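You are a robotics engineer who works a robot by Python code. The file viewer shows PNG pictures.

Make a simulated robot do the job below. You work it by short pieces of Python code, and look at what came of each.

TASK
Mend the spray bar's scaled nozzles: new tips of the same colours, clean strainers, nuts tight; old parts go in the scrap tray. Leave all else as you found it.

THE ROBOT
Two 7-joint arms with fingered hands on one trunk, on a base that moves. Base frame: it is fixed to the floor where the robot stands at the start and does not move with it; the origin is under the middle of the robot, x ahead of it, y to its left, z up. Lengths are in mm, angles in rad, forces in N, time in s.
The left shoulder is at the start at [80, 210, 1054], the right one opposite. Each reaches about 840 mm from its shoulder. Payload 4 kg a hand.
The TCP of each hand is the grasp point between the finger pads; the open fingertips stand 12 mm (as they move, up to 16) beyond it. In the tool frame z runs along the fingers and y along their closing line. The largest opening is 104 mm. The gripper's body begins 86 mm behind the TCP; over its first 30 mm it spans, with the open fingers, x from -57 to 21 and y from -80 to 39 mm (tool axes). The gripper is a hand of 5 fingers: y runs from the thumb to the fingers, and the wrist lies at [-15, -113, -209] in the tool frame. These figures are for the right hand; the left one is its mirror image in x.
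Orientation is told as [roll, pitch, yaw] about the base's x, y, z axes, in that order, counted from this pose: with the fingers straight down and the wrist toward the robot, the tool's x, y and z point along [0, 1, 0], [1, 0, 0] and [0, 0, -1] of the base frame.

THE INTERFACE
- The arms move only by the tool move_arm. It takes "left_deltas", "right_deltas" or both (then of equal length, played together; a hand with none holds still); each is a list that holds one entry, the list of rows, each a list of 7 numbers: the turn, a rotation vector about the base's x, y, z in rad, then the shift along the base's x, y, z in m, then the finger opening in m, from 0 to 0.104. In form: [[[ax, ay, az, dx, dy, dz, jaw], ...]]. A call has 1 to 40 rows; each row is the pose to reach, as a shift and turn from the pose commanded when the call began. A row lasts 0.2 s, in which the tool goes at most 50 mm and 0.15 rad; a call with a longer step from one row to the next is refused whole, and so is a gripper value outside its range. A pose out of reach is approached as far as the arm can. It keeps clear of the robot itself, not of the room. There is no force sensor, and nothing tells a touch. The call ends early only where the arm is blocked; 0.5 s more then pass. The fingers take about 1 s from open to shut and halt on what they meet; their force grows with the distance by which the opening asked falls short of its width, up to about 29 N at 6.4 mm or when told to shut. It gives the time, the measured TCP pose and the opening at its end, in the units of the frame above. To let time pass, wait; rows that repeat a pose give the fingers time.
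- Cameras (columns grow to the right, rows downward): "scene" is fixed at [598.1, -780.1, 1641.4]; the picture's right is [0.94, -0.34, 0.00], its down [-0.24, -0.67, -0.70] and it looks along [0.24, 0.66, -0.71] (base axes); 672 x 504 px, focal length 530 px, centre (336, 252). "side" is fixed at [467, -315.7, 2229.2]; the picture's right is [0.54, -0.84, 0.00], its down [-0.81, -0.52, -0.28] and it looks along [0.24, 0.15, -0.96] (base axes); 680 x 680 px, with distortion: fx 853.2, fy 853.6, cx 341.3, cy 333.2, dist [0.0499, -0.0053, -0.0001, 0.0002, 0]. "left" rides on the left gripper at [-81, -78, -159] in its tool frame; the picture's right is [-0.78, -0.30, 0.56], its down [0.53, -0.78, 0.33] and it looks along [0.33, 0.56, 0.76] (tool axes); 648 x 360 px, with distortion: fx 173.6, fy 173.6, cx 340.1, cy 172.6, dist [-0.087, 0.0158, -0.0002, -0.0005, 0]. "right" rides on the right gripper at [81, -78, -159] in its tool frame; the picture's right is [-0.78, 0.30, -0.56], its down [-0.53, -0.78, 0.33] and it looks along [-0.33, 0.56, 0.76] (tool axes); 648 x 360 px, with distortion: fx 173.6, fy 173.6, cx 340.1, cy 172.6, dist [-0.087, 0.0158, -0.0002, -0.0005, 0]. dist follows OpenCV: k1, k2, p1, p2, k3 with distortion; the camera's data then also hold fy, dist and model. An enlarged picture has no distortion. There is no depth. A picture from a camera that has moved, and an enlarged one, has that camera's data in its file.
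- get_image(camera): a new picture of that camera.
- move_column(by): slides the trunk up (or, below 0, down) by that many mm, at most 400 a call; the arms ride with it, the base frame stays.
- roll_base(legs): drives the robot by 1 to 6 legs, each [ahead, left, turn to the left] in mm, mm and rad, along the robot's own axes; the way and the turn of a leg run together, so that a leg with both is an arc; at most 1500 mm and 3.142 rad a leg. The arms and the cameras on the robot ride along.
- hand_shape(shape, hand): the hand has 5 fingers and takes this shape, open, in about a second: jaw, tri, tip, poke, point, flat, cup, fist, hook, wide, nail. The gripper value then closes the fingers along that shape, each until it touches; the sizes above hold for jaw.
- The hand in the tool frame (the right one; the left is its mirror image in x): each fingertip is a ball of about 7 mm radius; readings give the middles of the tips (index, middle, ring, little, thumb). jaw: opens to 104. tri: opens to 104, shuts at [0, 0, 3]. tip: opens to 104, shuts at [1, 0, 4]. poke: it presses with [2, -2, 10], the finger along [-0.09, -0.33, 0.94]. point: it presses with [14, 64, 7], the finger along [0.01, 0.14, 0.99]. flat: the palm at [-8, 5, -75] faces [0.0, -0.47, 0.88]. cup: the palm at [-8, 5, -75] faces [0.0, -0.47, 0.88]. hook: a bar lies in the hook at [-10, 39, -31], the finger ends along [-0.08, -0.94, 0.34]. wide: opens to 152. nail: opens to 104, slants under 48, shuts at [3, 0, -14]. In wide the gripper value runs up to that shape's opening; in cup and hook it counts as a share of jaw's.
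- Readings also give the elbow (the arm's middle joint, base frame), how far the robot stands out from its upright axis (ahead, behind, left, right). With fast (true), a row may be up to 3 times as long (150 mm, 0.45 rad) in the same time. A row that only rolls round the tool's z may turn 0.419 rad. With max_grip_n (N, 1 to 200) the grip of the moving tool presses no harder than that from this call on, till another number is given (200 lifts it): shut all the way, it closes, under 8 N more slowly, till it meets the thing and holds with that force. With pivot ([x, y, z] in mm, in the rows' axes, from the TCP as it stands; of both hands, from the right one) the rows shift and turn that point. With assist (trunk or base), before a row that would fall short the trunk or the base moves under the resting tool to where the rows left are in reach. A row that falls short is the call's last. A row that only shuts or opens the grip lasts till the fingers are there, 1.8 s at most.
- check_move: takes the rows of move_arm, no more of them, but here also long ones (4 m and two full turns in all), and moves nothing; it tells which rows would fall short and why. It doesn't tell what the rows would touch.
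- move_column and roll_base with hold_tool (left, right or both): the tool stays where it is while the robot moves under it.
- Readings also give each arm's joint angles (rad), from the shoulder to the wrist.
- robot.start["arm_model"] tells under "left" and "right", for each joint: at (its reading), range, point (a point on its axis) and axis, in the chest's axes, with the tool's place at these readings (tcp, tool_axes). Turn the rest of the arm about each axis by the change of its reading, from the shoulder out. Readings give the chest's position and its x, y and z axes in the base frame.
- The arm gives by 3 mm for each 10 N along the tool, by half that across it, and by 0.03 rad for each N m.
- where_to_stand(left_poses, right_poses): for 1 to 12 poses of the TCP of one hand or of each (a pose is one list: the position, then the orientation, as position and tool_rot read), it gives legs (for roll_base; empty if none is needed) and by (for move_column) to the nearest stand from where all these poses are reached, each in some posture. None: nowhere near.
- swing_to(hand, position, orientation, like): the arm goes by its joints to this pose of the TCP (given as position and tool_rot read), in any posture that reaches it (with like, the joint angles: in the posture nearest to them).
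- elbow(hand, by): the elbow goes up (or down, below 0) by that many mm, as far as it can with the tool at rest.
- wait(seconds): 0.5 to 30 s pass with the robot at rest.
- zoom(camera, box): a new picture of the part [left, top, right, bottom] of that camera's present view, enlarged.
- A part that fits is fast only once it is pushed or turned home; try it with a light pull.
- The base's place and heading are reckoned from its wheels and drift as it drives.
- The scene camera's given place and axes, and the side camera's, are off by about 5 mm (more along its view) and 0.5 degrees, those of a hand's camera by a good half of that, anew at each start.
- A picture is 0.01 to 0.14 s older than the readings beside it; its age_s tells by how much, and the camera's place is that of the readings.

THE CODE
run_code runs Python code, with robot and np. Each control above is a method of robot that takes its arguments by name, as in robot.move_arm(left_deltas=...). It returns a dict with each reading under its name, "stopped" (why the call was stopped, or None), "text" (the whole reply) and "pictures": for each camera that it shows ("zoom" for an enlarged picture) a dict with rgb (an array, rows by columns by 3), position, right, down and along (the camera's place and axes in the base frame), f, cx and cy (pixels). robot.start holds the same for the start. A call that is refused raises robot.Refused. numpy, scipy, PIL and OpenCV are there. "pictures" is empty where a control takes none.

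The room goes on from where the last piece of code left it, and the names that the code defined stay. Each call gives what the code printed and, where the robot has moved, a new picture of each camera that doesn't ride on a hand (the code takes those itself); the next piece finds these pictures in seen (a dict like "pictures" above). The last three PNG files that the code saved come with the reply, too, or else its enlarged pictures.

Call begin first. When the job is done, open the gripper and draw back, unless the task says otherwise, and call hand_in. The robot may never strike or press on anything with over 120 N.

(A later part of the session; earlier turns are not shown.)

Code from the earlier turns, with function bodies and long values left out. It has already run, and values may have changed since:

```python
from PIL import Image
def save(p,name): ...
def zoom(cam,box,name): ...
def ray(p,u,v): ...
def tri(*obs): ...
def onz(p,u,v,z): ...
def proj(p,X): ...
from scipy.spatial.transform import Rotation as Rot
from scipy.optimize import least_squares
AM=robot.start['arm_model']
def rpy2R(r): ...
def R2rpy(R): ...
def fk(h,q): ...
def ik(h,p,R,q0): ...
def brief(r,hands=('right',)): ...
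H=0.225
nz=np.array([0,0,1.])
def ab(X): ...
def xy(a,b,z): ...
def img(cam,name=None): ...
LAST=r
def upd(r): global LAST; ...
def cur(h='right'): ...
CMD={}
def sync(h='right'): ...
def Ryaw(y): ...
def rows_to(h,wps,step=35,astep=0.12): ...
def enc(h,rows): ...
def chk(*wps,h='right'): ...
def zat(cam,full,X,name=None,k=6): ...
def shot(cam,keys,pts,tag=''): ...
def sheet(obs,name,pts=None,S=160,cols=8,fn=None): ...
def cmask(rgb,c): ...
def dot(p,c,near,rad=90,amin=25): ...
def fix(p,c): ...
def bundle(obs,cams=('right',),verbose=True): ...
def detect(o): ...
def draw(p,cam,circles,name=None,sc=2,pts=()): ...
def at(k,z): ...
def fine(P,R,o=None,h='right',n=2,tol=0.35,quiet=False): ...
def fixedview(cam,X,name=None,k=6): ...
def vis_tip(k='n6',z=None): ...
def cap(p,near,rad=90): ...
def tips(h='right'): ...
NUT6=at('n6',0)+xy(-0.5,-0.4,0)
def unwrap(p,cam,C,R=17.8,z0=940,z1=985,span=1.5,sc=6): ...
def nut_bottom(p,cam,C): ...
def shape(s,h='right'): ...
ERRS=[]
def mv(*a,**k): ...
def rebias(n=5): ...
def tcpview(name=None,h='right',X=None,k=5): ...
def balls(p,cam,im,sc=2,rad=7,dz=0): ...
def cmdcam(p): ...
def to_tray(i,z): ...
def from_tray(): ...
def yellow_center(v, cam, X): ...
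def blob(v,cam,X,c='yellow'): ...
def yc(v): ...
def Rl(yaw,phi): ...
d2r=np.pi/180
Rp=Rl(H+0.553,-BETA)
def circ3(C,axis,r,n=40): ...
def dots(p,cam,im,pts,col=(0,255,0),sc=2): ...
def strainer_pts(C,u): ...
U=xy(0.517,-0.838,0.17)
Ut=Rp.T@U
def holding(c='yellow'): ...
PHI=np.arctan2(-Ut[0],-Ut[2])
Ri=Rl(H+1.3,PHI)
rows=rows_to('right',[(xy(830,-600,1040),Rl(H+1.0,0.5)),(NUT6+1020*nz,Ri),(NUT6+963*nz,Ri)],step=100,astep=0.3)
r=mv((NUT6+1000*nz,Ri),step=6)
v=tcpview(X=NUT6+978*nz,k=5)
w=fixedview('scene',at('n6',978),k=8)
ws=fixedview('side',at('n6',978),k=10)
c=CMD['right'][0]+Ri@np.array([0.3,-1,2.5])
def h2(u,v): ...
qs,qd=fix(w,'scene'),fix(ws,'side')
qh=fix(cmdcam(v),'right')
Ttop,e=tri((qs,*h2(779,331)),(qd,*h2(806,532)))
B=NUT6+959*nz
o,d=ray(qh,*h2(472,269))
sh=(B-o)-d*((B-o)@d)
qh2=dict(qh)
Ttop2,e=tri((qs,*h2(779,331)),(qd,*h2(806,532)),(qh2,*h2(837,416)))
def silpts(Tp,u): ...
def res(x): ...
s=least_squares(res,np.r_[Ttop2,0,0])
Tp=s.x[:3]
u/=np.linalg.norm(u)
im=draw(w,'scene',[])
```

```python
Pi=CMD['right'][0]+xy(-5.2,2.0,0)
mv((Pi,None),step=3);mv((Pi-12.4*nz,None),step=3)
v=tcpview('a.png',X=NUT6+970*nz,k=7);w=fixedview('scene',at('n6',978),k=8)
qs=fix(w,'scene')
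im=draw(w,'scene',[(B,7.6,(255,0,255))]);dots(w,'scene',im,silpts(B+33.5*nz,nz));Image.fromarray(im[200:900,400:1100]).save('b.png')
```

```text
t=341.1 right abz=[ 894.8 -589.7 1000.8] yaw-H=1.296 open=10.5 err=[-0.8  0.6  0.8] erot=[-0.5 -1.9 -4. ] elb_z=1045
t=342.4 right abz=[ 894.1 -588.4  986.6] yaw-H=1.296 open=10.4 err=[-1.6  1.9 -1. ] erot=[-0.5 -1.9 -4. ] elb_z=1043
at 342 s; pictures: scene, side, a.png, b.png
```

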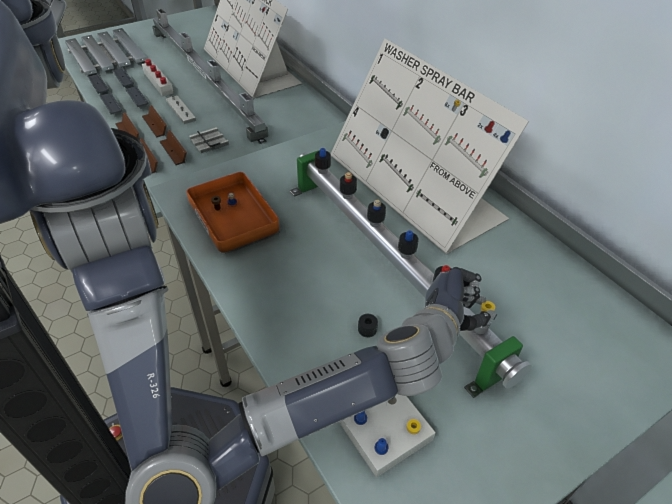

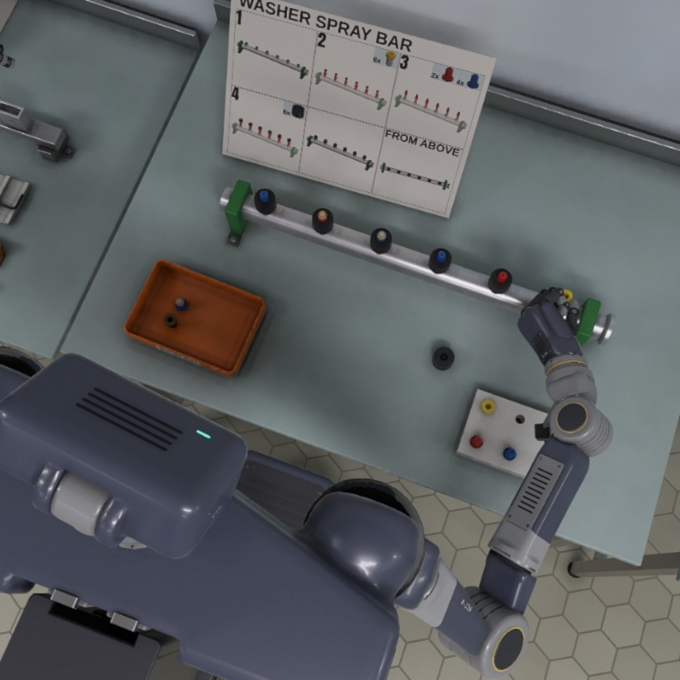

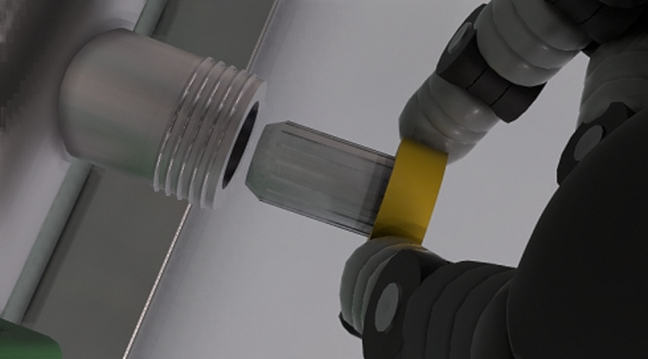

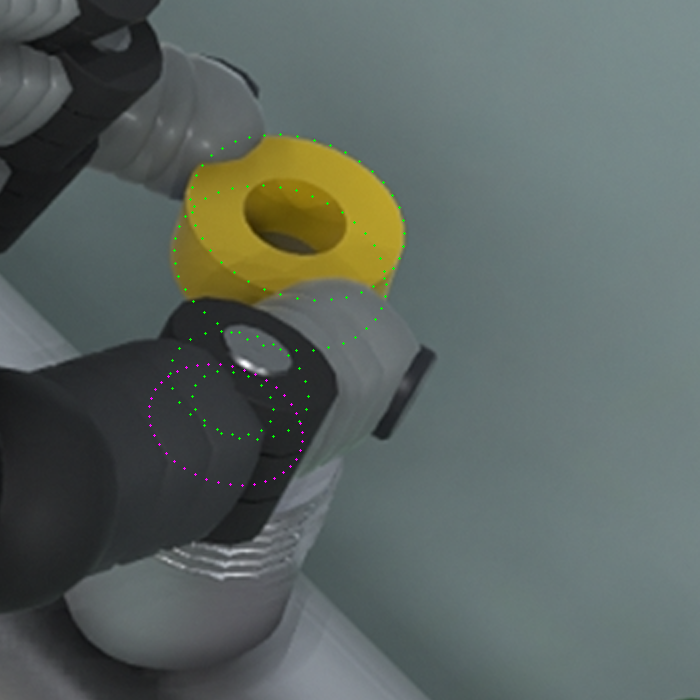

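```python
Pi=Pi+xy(0,0.7,0)
mv((Pi-14*nz,None),(Pi-23*nz,None),step=1.5);tips()
v=tcpview('a.png',X=NUT6+965*nz,k=7)
mv((Pi-36.5*nz,None),step=2);tips()
v=tcpview('b.png',X=NUT6+960*nz,k=7)
```

```text
t=344.3 right abz=[ 894.6 -589.3  977.3] yaw-H=1.296 open=10.4 err=[-1.1  0.3  0.3] erot=[-0.5 -1.9 -4. ] elb_z=1042
tips [[0.0, 13.9, 5.1], [-7.8, -2.7, -54.9], [-0.1, -17.2, 3.2]] open 10.4
t=346.1 right abz=[ 895.4 -587.9  963.3] yaw-H=1.296 open=11.9 err=[-0.2  1.7 -0.2] erot=[-0.5 -1.9 -4. ] elb_z=1035
tips [[0.9, 12.3, 4.3], [-7.8, -2.7, -54.9], [1.2, -16.6, 2.8]] open 11.9
at 346 s; pictures: scene, side, a.png, b.png
```

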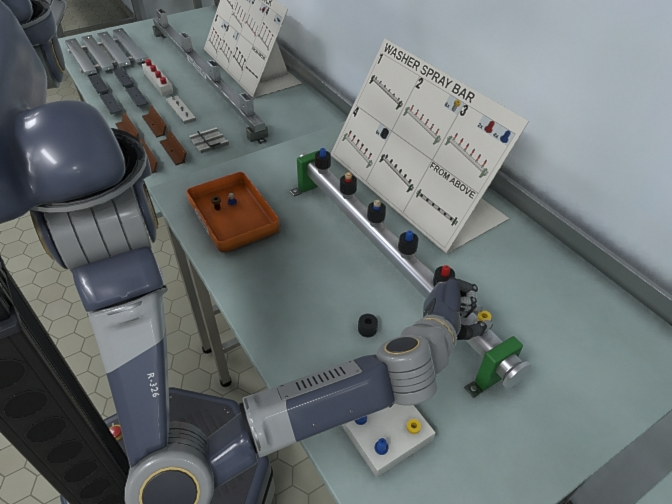

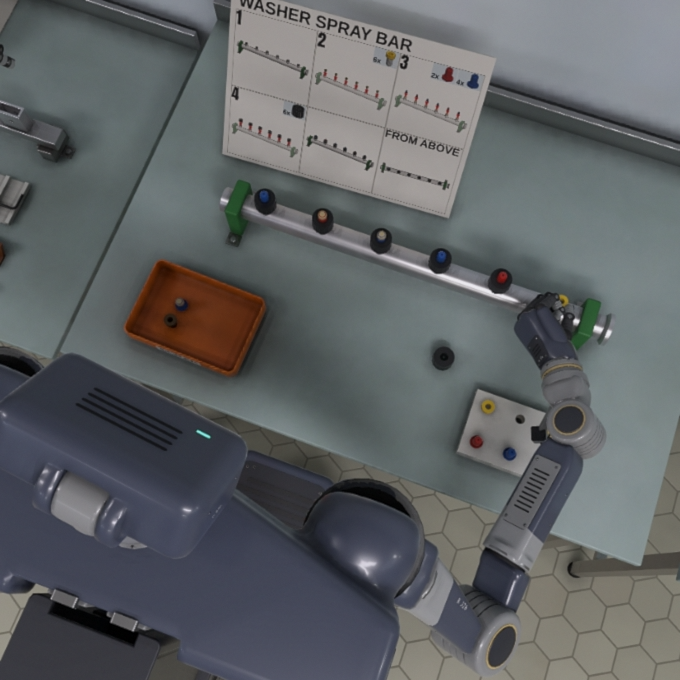

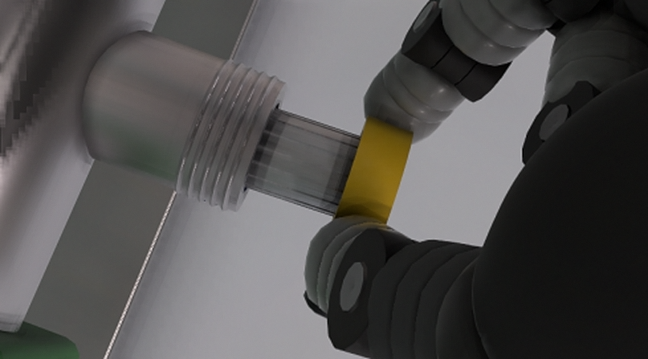

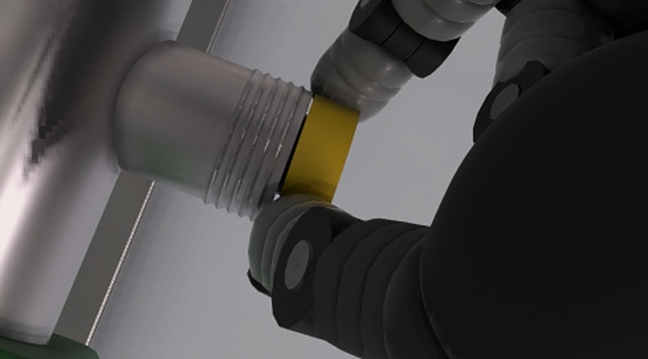

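```python
mv((None,None,36));tips()
v=tcpview('a.png',X=NUT6+960*nz,k=7)
mv((CMD['right'][0]+xy(-25,0,25),None),(xy(850,-592,1040),None),step=12)
mv((xy(820,-560,1050),Rl(H+0.7,0.4)),(xy(790,-540,1040),H-0.3),astep=0.1)
print(LAST['right_joint angles'],LAST['right_elbow'])
w=fixedview('scene',at('n6',965),k=8);draw(w,'scene',[(NUT6+967.3*nz,10.3),(NUT6+967.3*nz,4.8)],'b.png')
```

```text
t=347.5 right abz=[ 895.3 -587.8  963.4] yaw-H=1.296 open=35.4 err=[-0.3  1.8 -0.1] erot=[-0.5 -1.9 -4. ] elb_z=1035
tips [[-0.3, 26.1, 4.4], [-9.4, -4.2, -48.0], [0.0, -26.4, 3.1]] open 35.4
t=349.6 right abz=[ 849.8 -589.8 1041. ] yaw-H=1.296 open=35.2 err=[-0.2  2.2  1. ] erot=[-0.5 -1.9 -4. ] elb_z=1055
t=354.1 right abz=[ 788.8 -537.5 1042.1] yaw-H=-0.302 open=35.1 err=[-1.2  2.5  2.1] erot=[ 2.6 -5.  -2. ] elb_z=1083
[1.351, 0.909, -1.239, 2.093, 0.634, -1.625, 0.646] [593.9, -532.9, 1083.1]
at 354 s; pictures: scene, side, a.png, b.png
```

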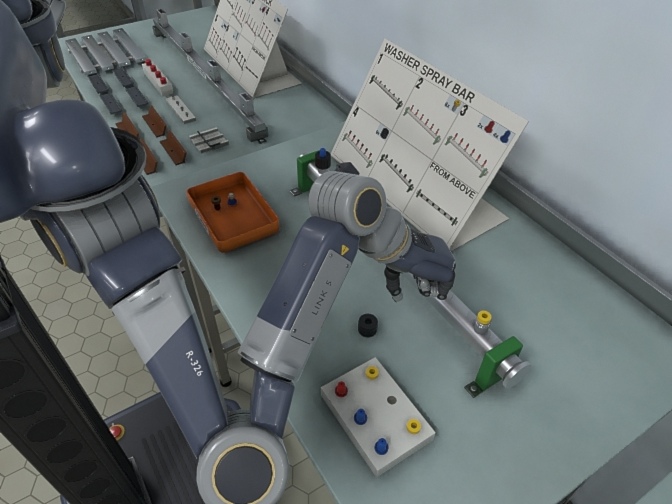

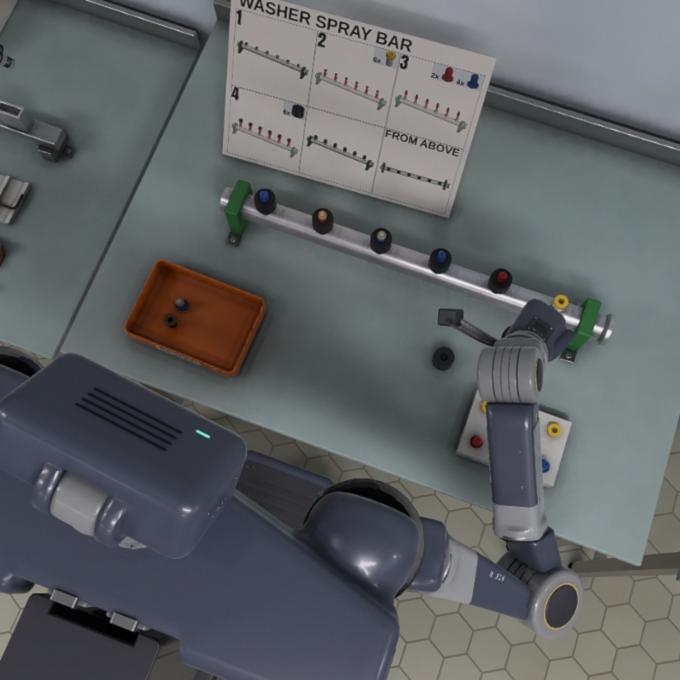

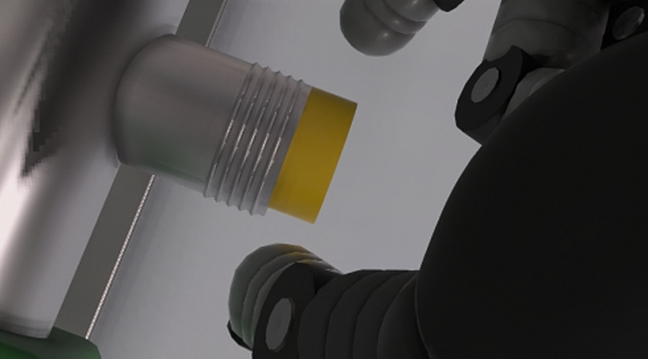

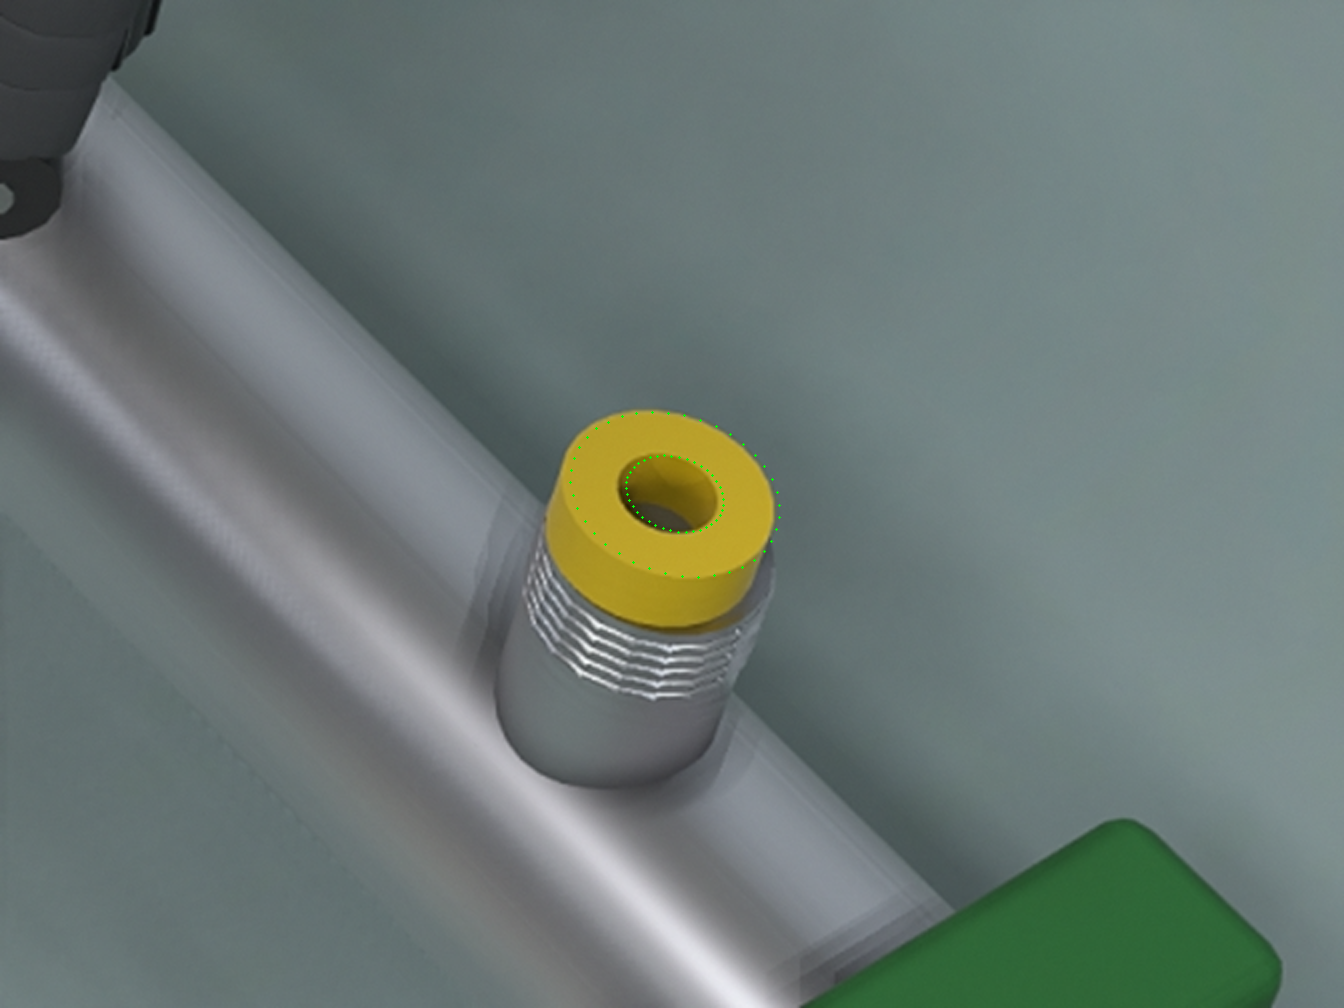

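```python
rebias(6)
def look_tip(k,col,S,ztop=901.5):
    v=tcpview(X=S+890*nz,k=6);c=cmdcam(v);q=fix(c,'right')
    uv=dot(v,col,proj(q,S+ztop*nz),40,amin=15);X=onz(q,*uv,ztop);print('tip seen at',ab(X));return X*[1,1,0],v,(q,*uv)
S=at('b2',0)
mv((S+1000*nz,H-0.9,36));mv((S+925*nz,None),step=15);S1,v,o1=look_tip('b2','blue',S)
mv((S+915*nz,H-1.4),step=15);S2,v,o2=look_tip('b2','blue',S);X,e=tri(o1,o2);print(ab(X),e);tips()
draw(cmdcam(v),'right',[(S2+901.5*nz,5),(S2+881.5*nz,10.3)],'a.png')
```

```text
rebias [-0.8  1.5  0.5] [-0.  -2.4 -3.7]
t=355.8 right abz=[ 660.8 -651.4 1001.7] yaw-H=-0.901 open=35.1 err=[ 0.1 -0.5  1.7] erot=[ 0.9  2.  -1. ] elb_z=991
t=357.2 right abz=[ 659.1 -649.7  925.5] yaw-H=-0.899 open=35.1 err=[-1.7  1.2  0.5] erot=[-1.1  3.   1. ] elb_z=977
tip seen at [ 662.3 -651.9  901.5]
t=358.6 right abz=[ 660.9 -650.9  916. ] yaw-H=-1.401 open=35.1 err=[0.2 0.  1. ] erot=[-5.3  1.1 -1. ] elb_z=975
tip seen at [ 661.7 -651.3  901.5]
[ 662.5 -650.2  903.9] [np.float64(0.14685286429537), np.float64(0.14685286429543074)]
tips [[-0.3, 26.1, 4.4], [-9.3, -3.9, -46.9], [0.0, -26.4, 3.1]] open 35.1
at 359 s; pictures: scene, side, a.png
```

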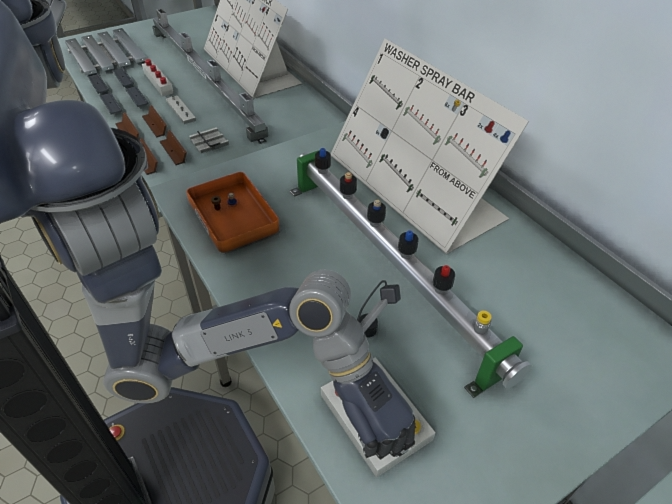

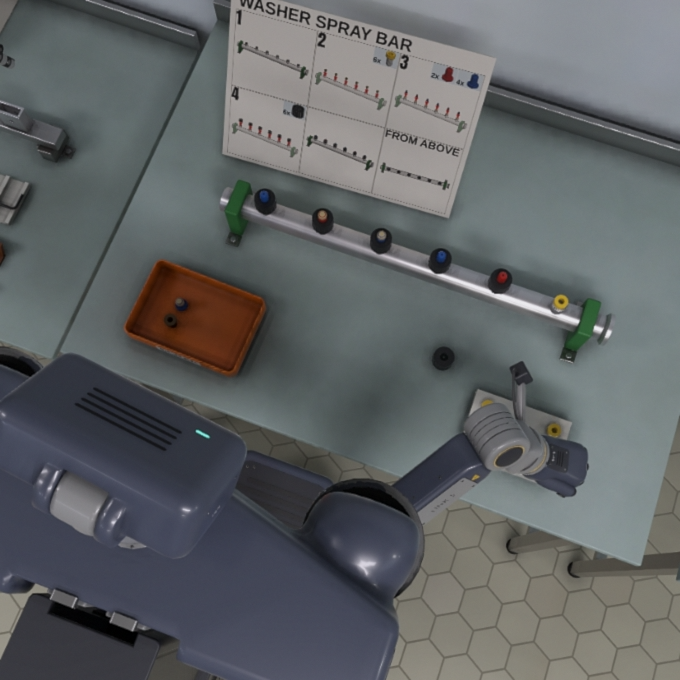

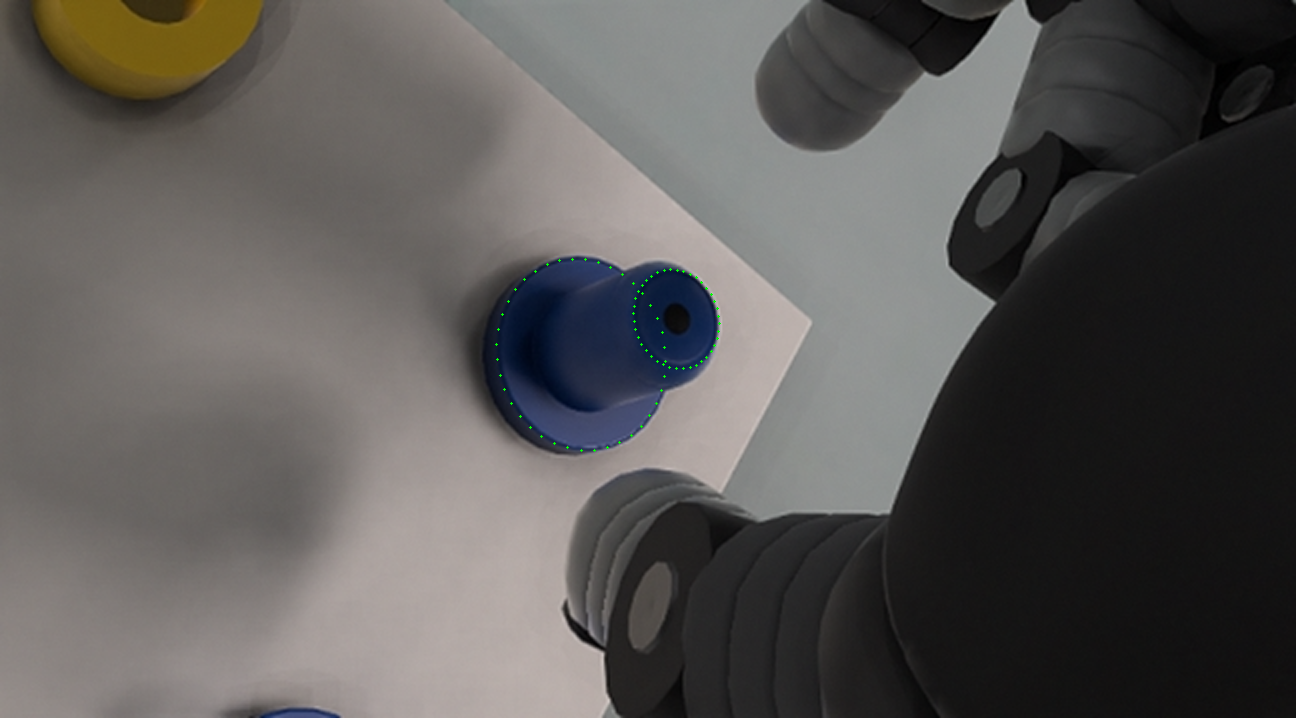

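```python
mv((S+930*nz,H-0.8))
r=upd(robot.elbow(hand='right',by=130));print(r['right_joint angles'],r['right_elbow'],ab(cur()[0]-CMD['right'][0]))
mv((S+915*nz,H-0.8,30),step=8);S2,v,o2=look_tip('b2','blue',S)
Q=CMD['right'][1];G=S2-Q@np.array([0.7,0,0])
mv((G+894.5*nz,None),step=5);tips()
v=tcpview('a.png',k=6)
mv((None,None,0),max_grip_n=4);tips()
v=tcpview('b.png',k=6)
mv((G+912*nz,None),step=2.5);tips()
v=tcpview('c.png',k=6)
```

```text
t=360.3 right abz=[ 661.3 -651.4  931. ] yaw-H=-0.803 open=35.1 err=[ 0.6 -0.5  1. ] erot=[-6.4 -0.6 -3. ] elb_z=973
[-0.642, -0.319, 1.304, 2.147, 0.152, -1.414, 0.284] [431.5, -377.8, 989.8] [ 0.1 -0.9  1. ]
t=364.5 right abz=[ 661.4 -651.1  914.2] yaw-H=-0.803 open=30.8 err=[ 0.7 -0.2 -0.8] erot=[-4.2  0.1 -3. ] elb_z=993
tip seen at [ 660.9 -651.7  901.5]
t=365.9 right abz=[ 659.5 -652.2  895. ] yaw-H=-0.803 open=30.1 err=[-0.8 -0.   0.5] erot=[-4.9  0.8 -3. ] elb_z=997
tips [[0.1, 20.7, 4.4], [-8.9, -3.7, -47.8], [0.9, -23.1, 2.5]] open 30.1
t=367.4 right abz=[ 660.  -652.4  895. ] yaw-H=-0.803 open=3.7 err=[-0.4 -0.2  0.5] erot=[-5.  -0.6 -3. ] elb_z=997
tips [[1.2, 10.9, 5.0], [-9.3, -4.7, -50.0], [0.0, -13.4, 3.7]] open 3.7
t=369.1 right abz=[ 660.2 -651.3  912.8] yaw-H=-0.805 open=1.7 err=[-0.1  0.8  0.8] erot=[-4.9  0.8 -5. ] elb_z=994
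tips [[1.2, 10.9, 5.0], [-9.8, -2.7, -54.5], [0.0, -13.4, 3.7]] open 1.7
at 369 s; pictures: scene, side, a.png, b.png, c.png
```

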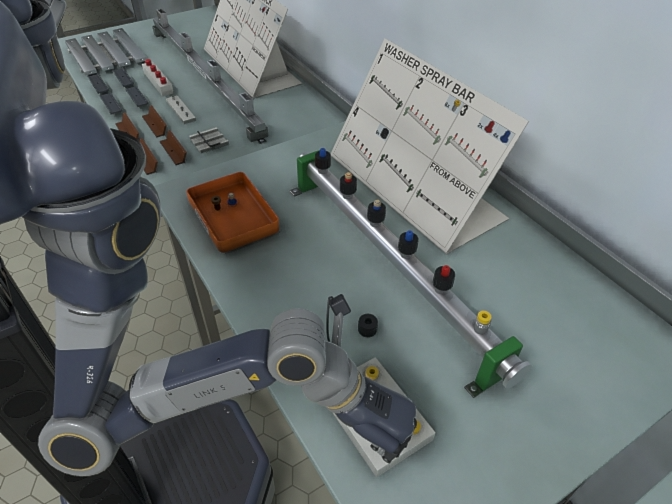

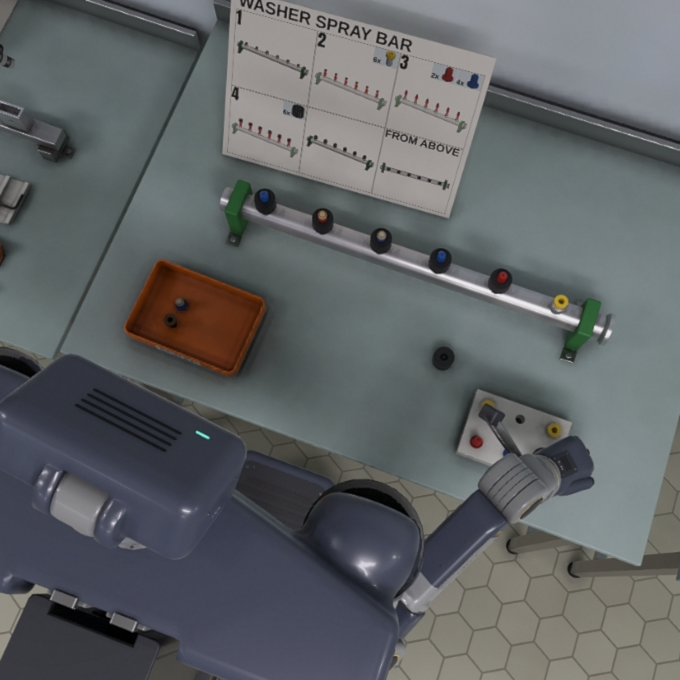

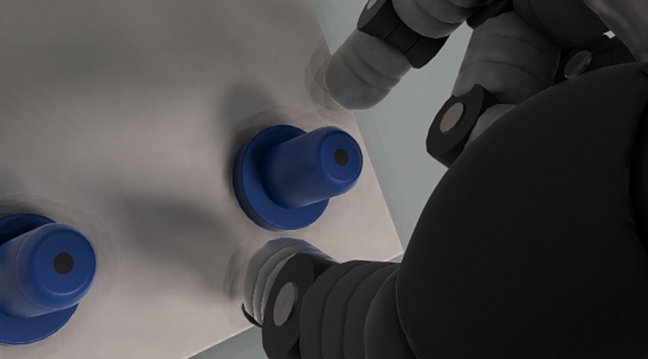

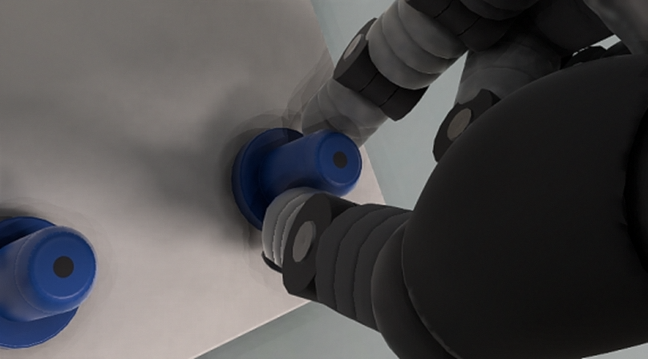

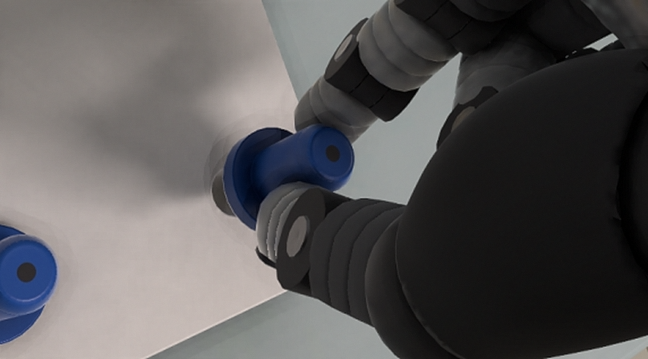

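```python
chk((G+960*nz,None),(xy(800,-610,1030),H-0.6),(NUT6+1030*nz,H-0.6),(NUT6+980*nz,H-0.6))
mv((G+950*nz,None),(xy(800,-610,1020),H-0.6),step=14,astep=0.06);tips()
r=mv((NUT6+1022*nz,H-0.6),step=14);r=mv((NUT6+1000*nz,None),step=6);tips();print(r['right_joint angles'],r['right_elbow'])
v=tcpview('a.png',X=NUT6+985*nz,k=7);w=fixedview('scene',at('n6',985),'b.png',k=8)
```

```text
every row is in reach
right fingertips at the last pose, as now bent (base frame): [[1021.0, -380.0, 975.0], [1005.0, -384.0, 1035.0], [996.0, -398.0, 1042.0], [991.0, -408.0, 1048.0], [998.0, -372.0, 977.0]]
t=372.6 right abz=[ 801.8 -609.7 1019.5] yaw-H=-0.604 open=2.6 err=[ 1.8  0.3 -0.5] erot=[ 3.3  1.3 -4. ] elb_z=1068
tips [[1.0, 9.9, 5.3], [-9.8, -2.7, -54.5], [1.3, -13.4, 3.6]] open 2.6
!!! STOP None err [-54.1 -11.2  -1. ] [-0.8  3.5 -6. ]
time_s: 373.6
right_position: [960.0, -399.4, 1021.0]
right_tool_rot: [-0.002, 0.003, -0.381]
right_opening: 2.6
right_shape: tip
right_fingertips: [[1.0, 9.9, 5.3], [-9.8, -2.7, -54.5], [-25.3, -5.8, -62.5], [-36.9, -7.4, -68.1], [1.3, -13.4, 3.6]]
right_joint angles: [-1.862, -1.161, 1.758, 1.794, 0.654, -1.477, 0.986]
right_elbow: [625.9, -560.2, 1148.2]
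right hand out of reach, approached as far as the arm can: row 4 (row 4: joint 1, 2 at its end (1 is at the shoulder); short by 4.0 mm and 0.0 rad)
right joints allow a turn about the tool's z of: [0.0, -1.396]
Traceback (most recent call last):
  File "code68", line 4, in <module>
    r=mv((NUT6+1022*nz,H-0.6),step=14);r=mv((NUT6+1000*nz,None),step=6);tips();print(r['right_joint angles'],r['right_elbow'])
  File "code38", line 5, in mv
    r=_mv(*a,**k)
  File "code14", line 12, in mv
    raise RuntimeError('stopped')
RuntimeError: stopped
at 374 s; pictures: scene, side
```

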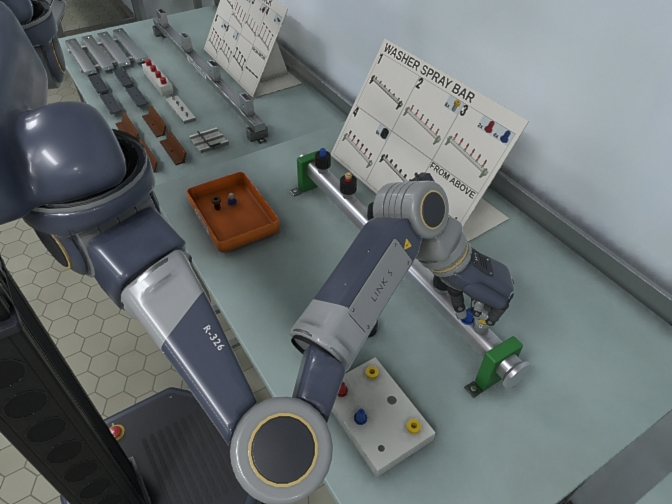

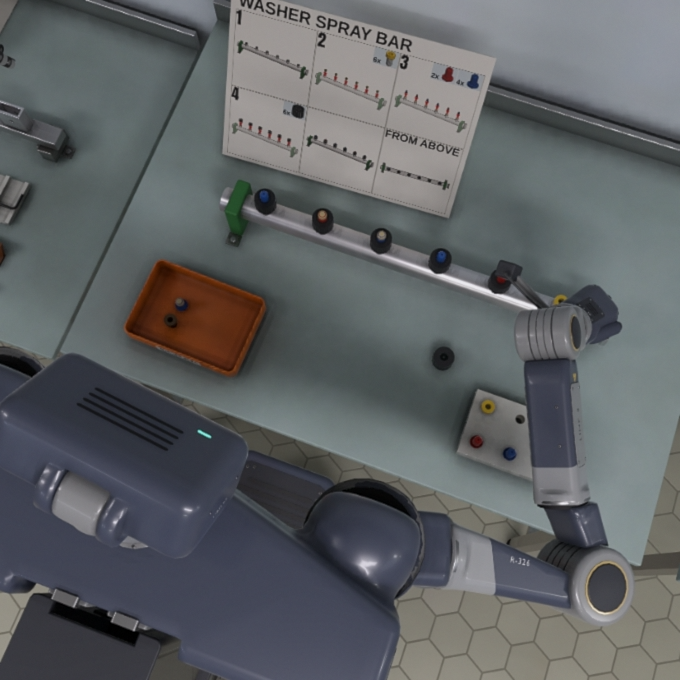

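```python
sync();ERRS.clear()
r=upd(robot.elbow(hand='right',by=-120));print(r['right_joint angles'],r['right_elbow'],ab(cur()[0]-CMD['right'][0]));tips()
rows=rows_to('right',[(NUT6+1022*nz,H-0.6),(NUT6+980*nz,H-0.6)],step=10)
t=robot.check_move(right_deltas=enc('right',rows))['text'];print(t)
if t.startswith('every'):
    r=mv((NUT6+1022*nz,H-0.6),step=14);r=mv((NUT6+1000*nz,None),step=6);tips();print(r['right_joint angles'],r['right_elbow'])
    v=tcpview('a.png',X=NUT6+985*nz,k=7);w=fixedview('scene',at('n6',985),'b.png',k=8)
```

```text
[-1.861, -1.157, 1.759, 1.792, 0.658, -1.468, 0.976] [625.9, -560.2, 1148.2] [1.2 0.9 1.3]
tips [[1.0, 9.9, 5.3], [-9.8, -2.7, -54.5], [1.3, -13.4, 3.6]] open 2.6
right hand would fall short: row 1, 2, 3, 4, 5, 6, 7, 8, 9, 10, 11 (row 1: joint 1, 2 at its end (1 is at the shoulder); short by 8.0 mm and 0.0 rad; another posture of the arm reaches the last pose; with assist the robot looks for a place from which the rows are in reach)
right fingertips at the last pose, as now bent (base frame): [[1019.0, -378.0, 975.0], [1003.0, -383.0, 1035.0], [995.0, -397.0, 1042.0], [990.0, -408.0, 1048.0], [998.0, -370.0, 976.0]]
at 374 s; pictures: scene, side
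```

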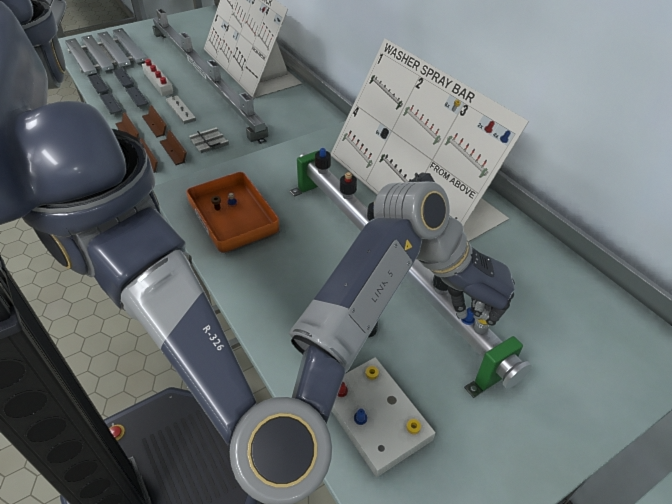

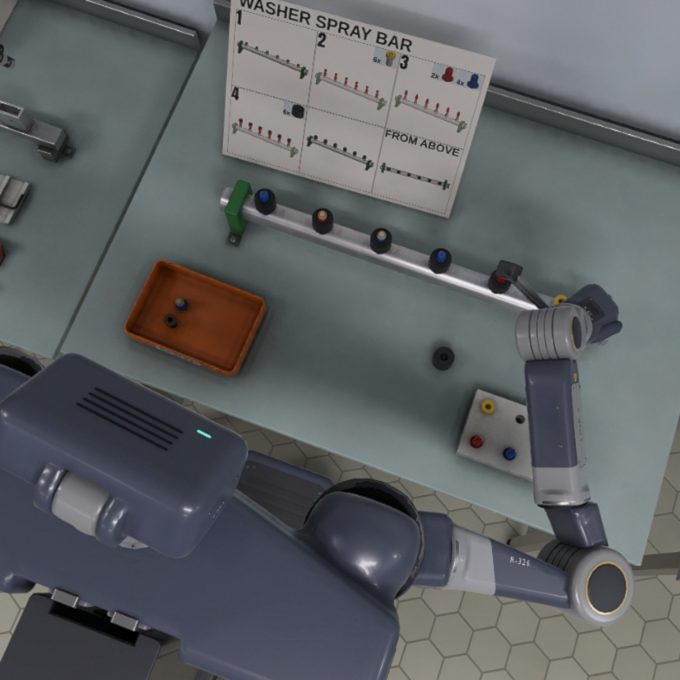

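```python
r=mv((xy(770,-590,1040),H-0.5),(xy(740,-580,1090),H-0.4),step=15);qa_=np.array(r['right_joint angles']);print(qa_,r['right_elbow']);tips()
Cp=np.array(r['chest position']);Ca=np.array(r['chest axes']).T
tgt=xy(760,-560,1090);Rt=Ryaw(H-0.4)
qb_,e=ik('right',Ca.T@(tgt-Cp),Ca.T@Rt,np.array([1.351,0.909,-1.239,2.093,0.634,-1.625,0.646]));print(np.round(qb_,2).tolist(),e)
for s_ in np.linspace(0,1,9):
    P,Q,pts=fk('right',qa_+(qb_-qa_)*s_);print(round(s_,2),ab(Cp+Ca@P),'elbow',ab(Cp+Ca@pts[3]),'tool z',ab(Ca@Q[:,2]))
```

```text
t=376.8 right abz=[ 739.8 -578.2 1090.6] yaw-H=-0.391 open=2.4 err=[-0.2  1.8  0.6] erot=[ 5.5 -2.3  9. ] elb_z=1118
[-1.6 -1.1  2.   2.2  0.9 -1.7  0.7] [563.0, -565.0, 1118.5]
tips [[1.0, 9.9, 5.3], [-9.8, -2.7, -54.5], [0.8, -13.3, 3.7]] open 2.4
[1.37, 1.02, -1.08, 2.15, 0.76, -1.8, 0.71] 0.0004393836882053876
0.0 [ 737.5 -576.8 1092.3] elbow [ 422.9 -676.1 1119.4] tool z [ 0.  0. -1.]
0.12 [ 650.4 -545.5  974.5] elbow [ 341.2 -614.9 1063.7] tool z [-0.2  0.3 -0.9]
0.25 [ 615.9 -451.6  927. ] elbow [ 311.3 -528.4 1019.4] tool z [-0.3  0.6 -0.7]
0.38 [ 647.8 -362.   947.3] elbow [ 337.3 -450.7  988.6] tool z [-0.2  0.8 -0.6]
0.5 [ 711.9 -321.  1010.5] elbow [ 403.4 -412.1  973.5] tool z [-0.1  0.9 -0.5]
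0.62 [ 767.8 -331.1 1079.9] elbow [ 478.9 -428.9  976.9] tool z [ 0.   0.8 -0.6]
0.75 [ 798.7 -376.8 1123.1] elbow [ 528.2 -496.2 1000.4] tool z [ 0.1  0.7 -0.7]
0.88 [ 801.4 -452.5 1124.1] elbow [ 524.6 -588.  1044.6] tool z [ 0.2  0.4 -0.9]
1.0 [ 760. -560. 1090.] elbow [ 462.5 -666.3 1107.4] tool z [ 0. -0. -1.]
at 377 s; pictures: scene, side
```

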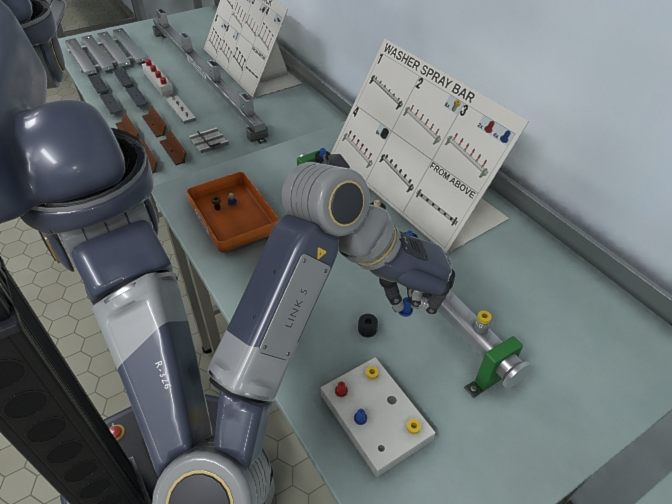

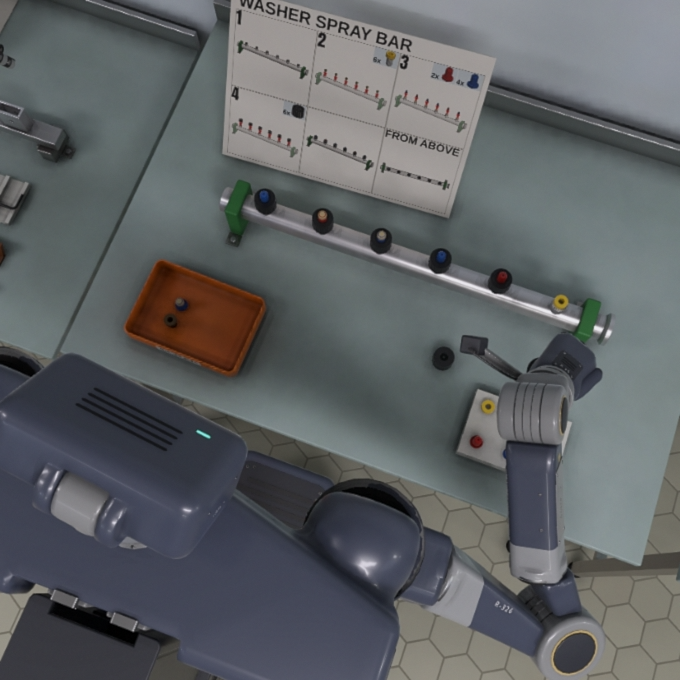

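```python
v=tcpview(k=6);print(dot(v,'blue',(330,155),60)-[v['cx'],v['cy']])
try:
    r=upd(robot.swing_to(hand='right',position=tgt.tolist(),orientation=[0,0,H-0.4],like=qb_.tolist()))
    brief(r);print(r['right_joint angles'],r['right_elbow'],r['chest position']);tips()
    CMD['right']=(tgt.copy(),Rt);ERRS.clear()
    v=tcpview('a.png',k=6);print(dot(v,'blue',(330,155),60)-[v['cx'],v['cy']])
except robot.Refused as ex: print('refused',ex)
```

```text
[-18.4 176.6]
refused it found no way there; nothing moved
at 377 s; pictures: scene, side, 585_zoom.png
```

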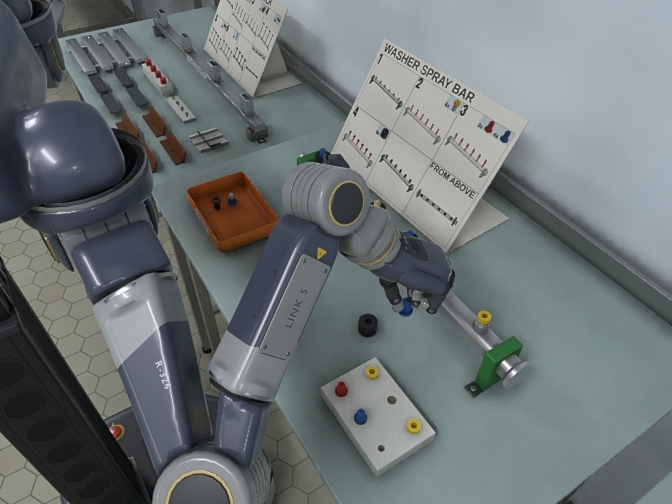

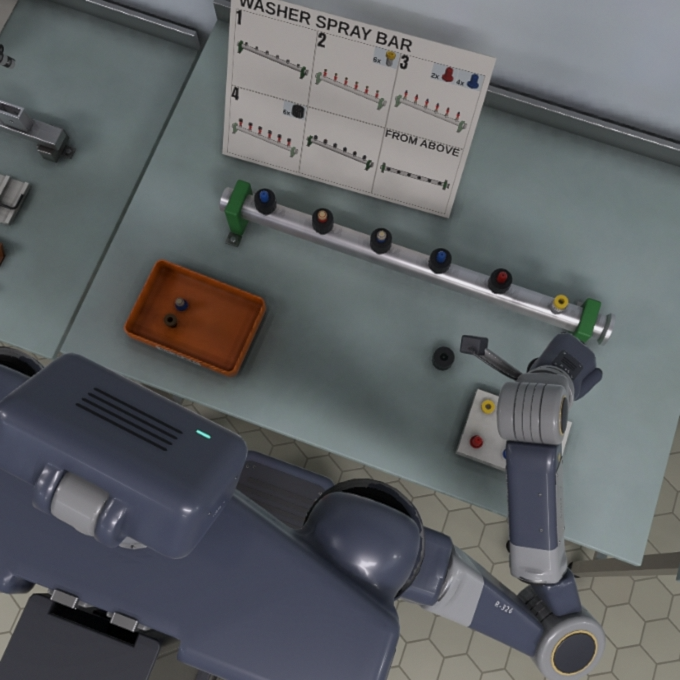

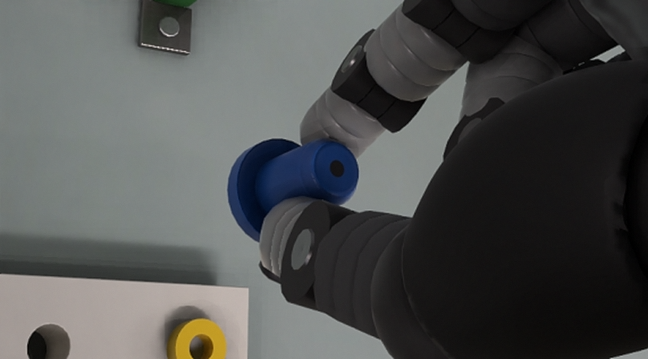

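```python
r=mv((xy(690,-585,1030),H-0.8),(xy(672,-585,1005),H-1.0),step=15,astep=0.08);print(r['right_joint angles'],r['right_elbow'])
r=upd(robot.elbow(hand='right',by=-150));qa_=np.array(r['right_joint angles']);print(qa_.tolist(),r['right_elbow'],r['chest position']);tips()
Cp=np.array(r['chest position']);Ca=np.array(r['chest axes']).T
def preview(qa_,qb_):
    for s_ in np.linspace(0,1,7):
        P,Q,pts=fk('right',qa_+(qb_-qa_)*s_);print(round(s_,2),ab(Cp+Ca@P),'elbow',ab(Cp+Ca@pts[3]),'tool z',ab(Ca@Q[:,2]))
```

```text
t=379.0 right abz=[ 670.3 -584.2 1006.3] yaw-H=-0.997 open=2.8 err=[-1.7  0.8  1.3] erot=[-3.2 -8.   3. ] elb_z=1057
[-1.375, -0.754, 1.527, 2.36, 0.223, -1.89, 1.14] [496.9, -520.7, 1056.6]
[-1.534, -0.237, 1.895, 2.36, -0.173, -1.908, 0.585] [505.5, -378.8, 978.3] [388.1, -124.8, 1272.3]
tips [[1.0, 9.9, 5.3], [-9.6, -3.2, -53.3], [0.8, -13.3, 3.7]] open 2.8
at 380 s; pictures: scene, side
```

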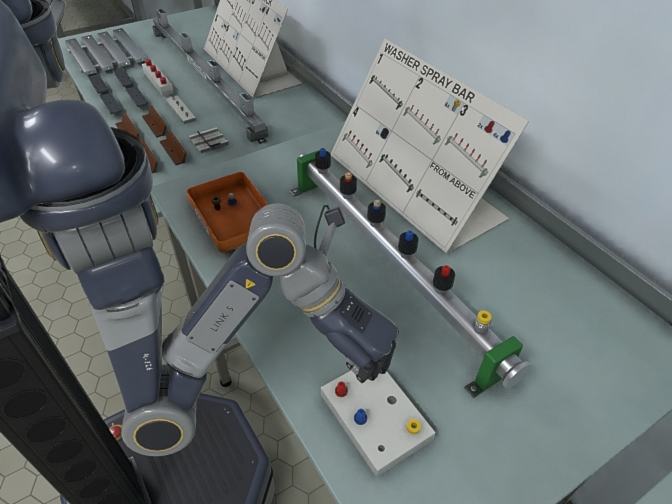

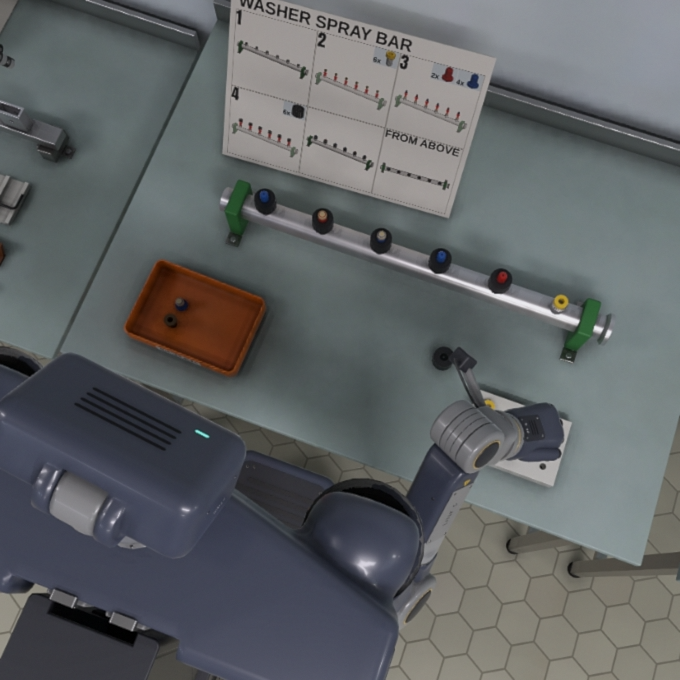

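```python
best=None
for q1,q2 in ((0.8,0.3),(0.5,0.35),(1.0,0.25),(0.3,0.4)):
    tgt=xy(725,-570,1010);Rt=Ryaw(H-0.8)
    q0=qa_.copy();q0[0]=q1;q0[1]=q2;q0[2]=qa_[0]+qa_[2]-q1
    lo,hi=np.array(AM['right']['range']).T
    def f(q):
        P,Q,_=fk('right',q);return np.r_[P-Ca.T@(tgt-Cp),200*Rot.from_matrix(Q@(Ca.T@Rt).T).as_rotvec(),0.5*(q-q0)]
    s=least_squares(f,q0,bounds=(lo+.05,hi-.05),max_nfev=60);qb_=s.x
    zs=[(Cp+Ca@fk('right',qa_+(qb_-qa_)*t)[0])[2] for t in np.linspace(0,1,11)]
    print(np.round(qb_,2).tolist(),round(np.linalg.norm(s.fun[:6]),2),min(zs))
    if qb_[1]>0.15 and (best is None or min(zs)>best[0]): best=(min(zs),qb_)
qb_=best[1];preview(qa_,qb_)
if best[0]>965:
    try:
        r=upd(robot.swing_to(hand='right',position=tgt.tolist(),orientation=[0,0,H-0.8],like=qb_.tolist()))
        brief(r);print(r['right_joint angles'],r['right_elbow'],r['chest position']);tips()
        CMD['right']=(tgt.copy(),Rt);ERRS.clear()
        v=tcpview('a.png',k=6);print(dot(v,'blue',(330,155),60)-[v['cx'],v['cy']])
    except robot.Refused as ex: print('refused',ex)
```

```text
[0.82, 0.25, -0.48, 2.22, -0.18, -1.86, 0.39] 0.0 957.0924434869894
[0.54, 0.22, -0.18, 2.22, -0.23, -1.85, 0.32] 0.0 957.9440519855208
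[0.99, 0.28, -0.68, 2.22, -0.14, -1.87, 0.44] 0.0 957.9643196307746
[0.35, 0.22, 0.03, 2.22, -0.26, -1.84, 0.27] 0.0 959.3531549282918
0.0 [ 668.8 -583.  1007.2] elbow [ 406.3 -481.7  979.9] tool z [ 0. -0. -1.]
0.17 [ 653.9 -566.5  978.2] elbow [ 392.4 -456.2  976.8] tool z [-0.1  0.1 -1. ]
0.33 [ 653.2 -547.1  962. ] elbow [ 393.3 -430.9  974.5] tool z [-0.1  0.1 -1. ]
0.5 [ 665.9 -533.2  959.4] elbow [ 406.9 -412.3  973. ] tool z [-0.1  0.2 -1. ]
0.67 [ 687.  -531.2  969. ] elbow [ 428.6 -405.2  972.5] tool z [-0.1  0.1 -1. ]
0.83 [ 709.1 -543.8  987.4] elbow [ 452.3 -412.3  973.3] tool z [-0.   0.1 -1. ]
1.0 [ 725. -570. 1010.] elbow [ 471.2 -433.3  975.8] tool z [-0. -0. -1.]
at 380 s; pictures: none, as the robot has not moved
```

```python
try:
    r=upd(robot.swing_to(hand='right',position=tgt.tolist(),orientation=[0,0,H-0.8],like=qb_.tolist()))
    brief(r);print(r['right_joint angles'],r['right_elbow'],r['chest position']);tips()
    CMD['right']=(tgt.copy(),Rt);ERRS.clear()
    v=tcpview('a.png',k=6);print(dot(v,'blue',(330,155),60)-[v['cx'],v['cy']])
except robot.Refused as ex: print('refused',ex)
```

```text
refused it found no way there; nothing moved
at 380 s; pictures: scene, side
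```

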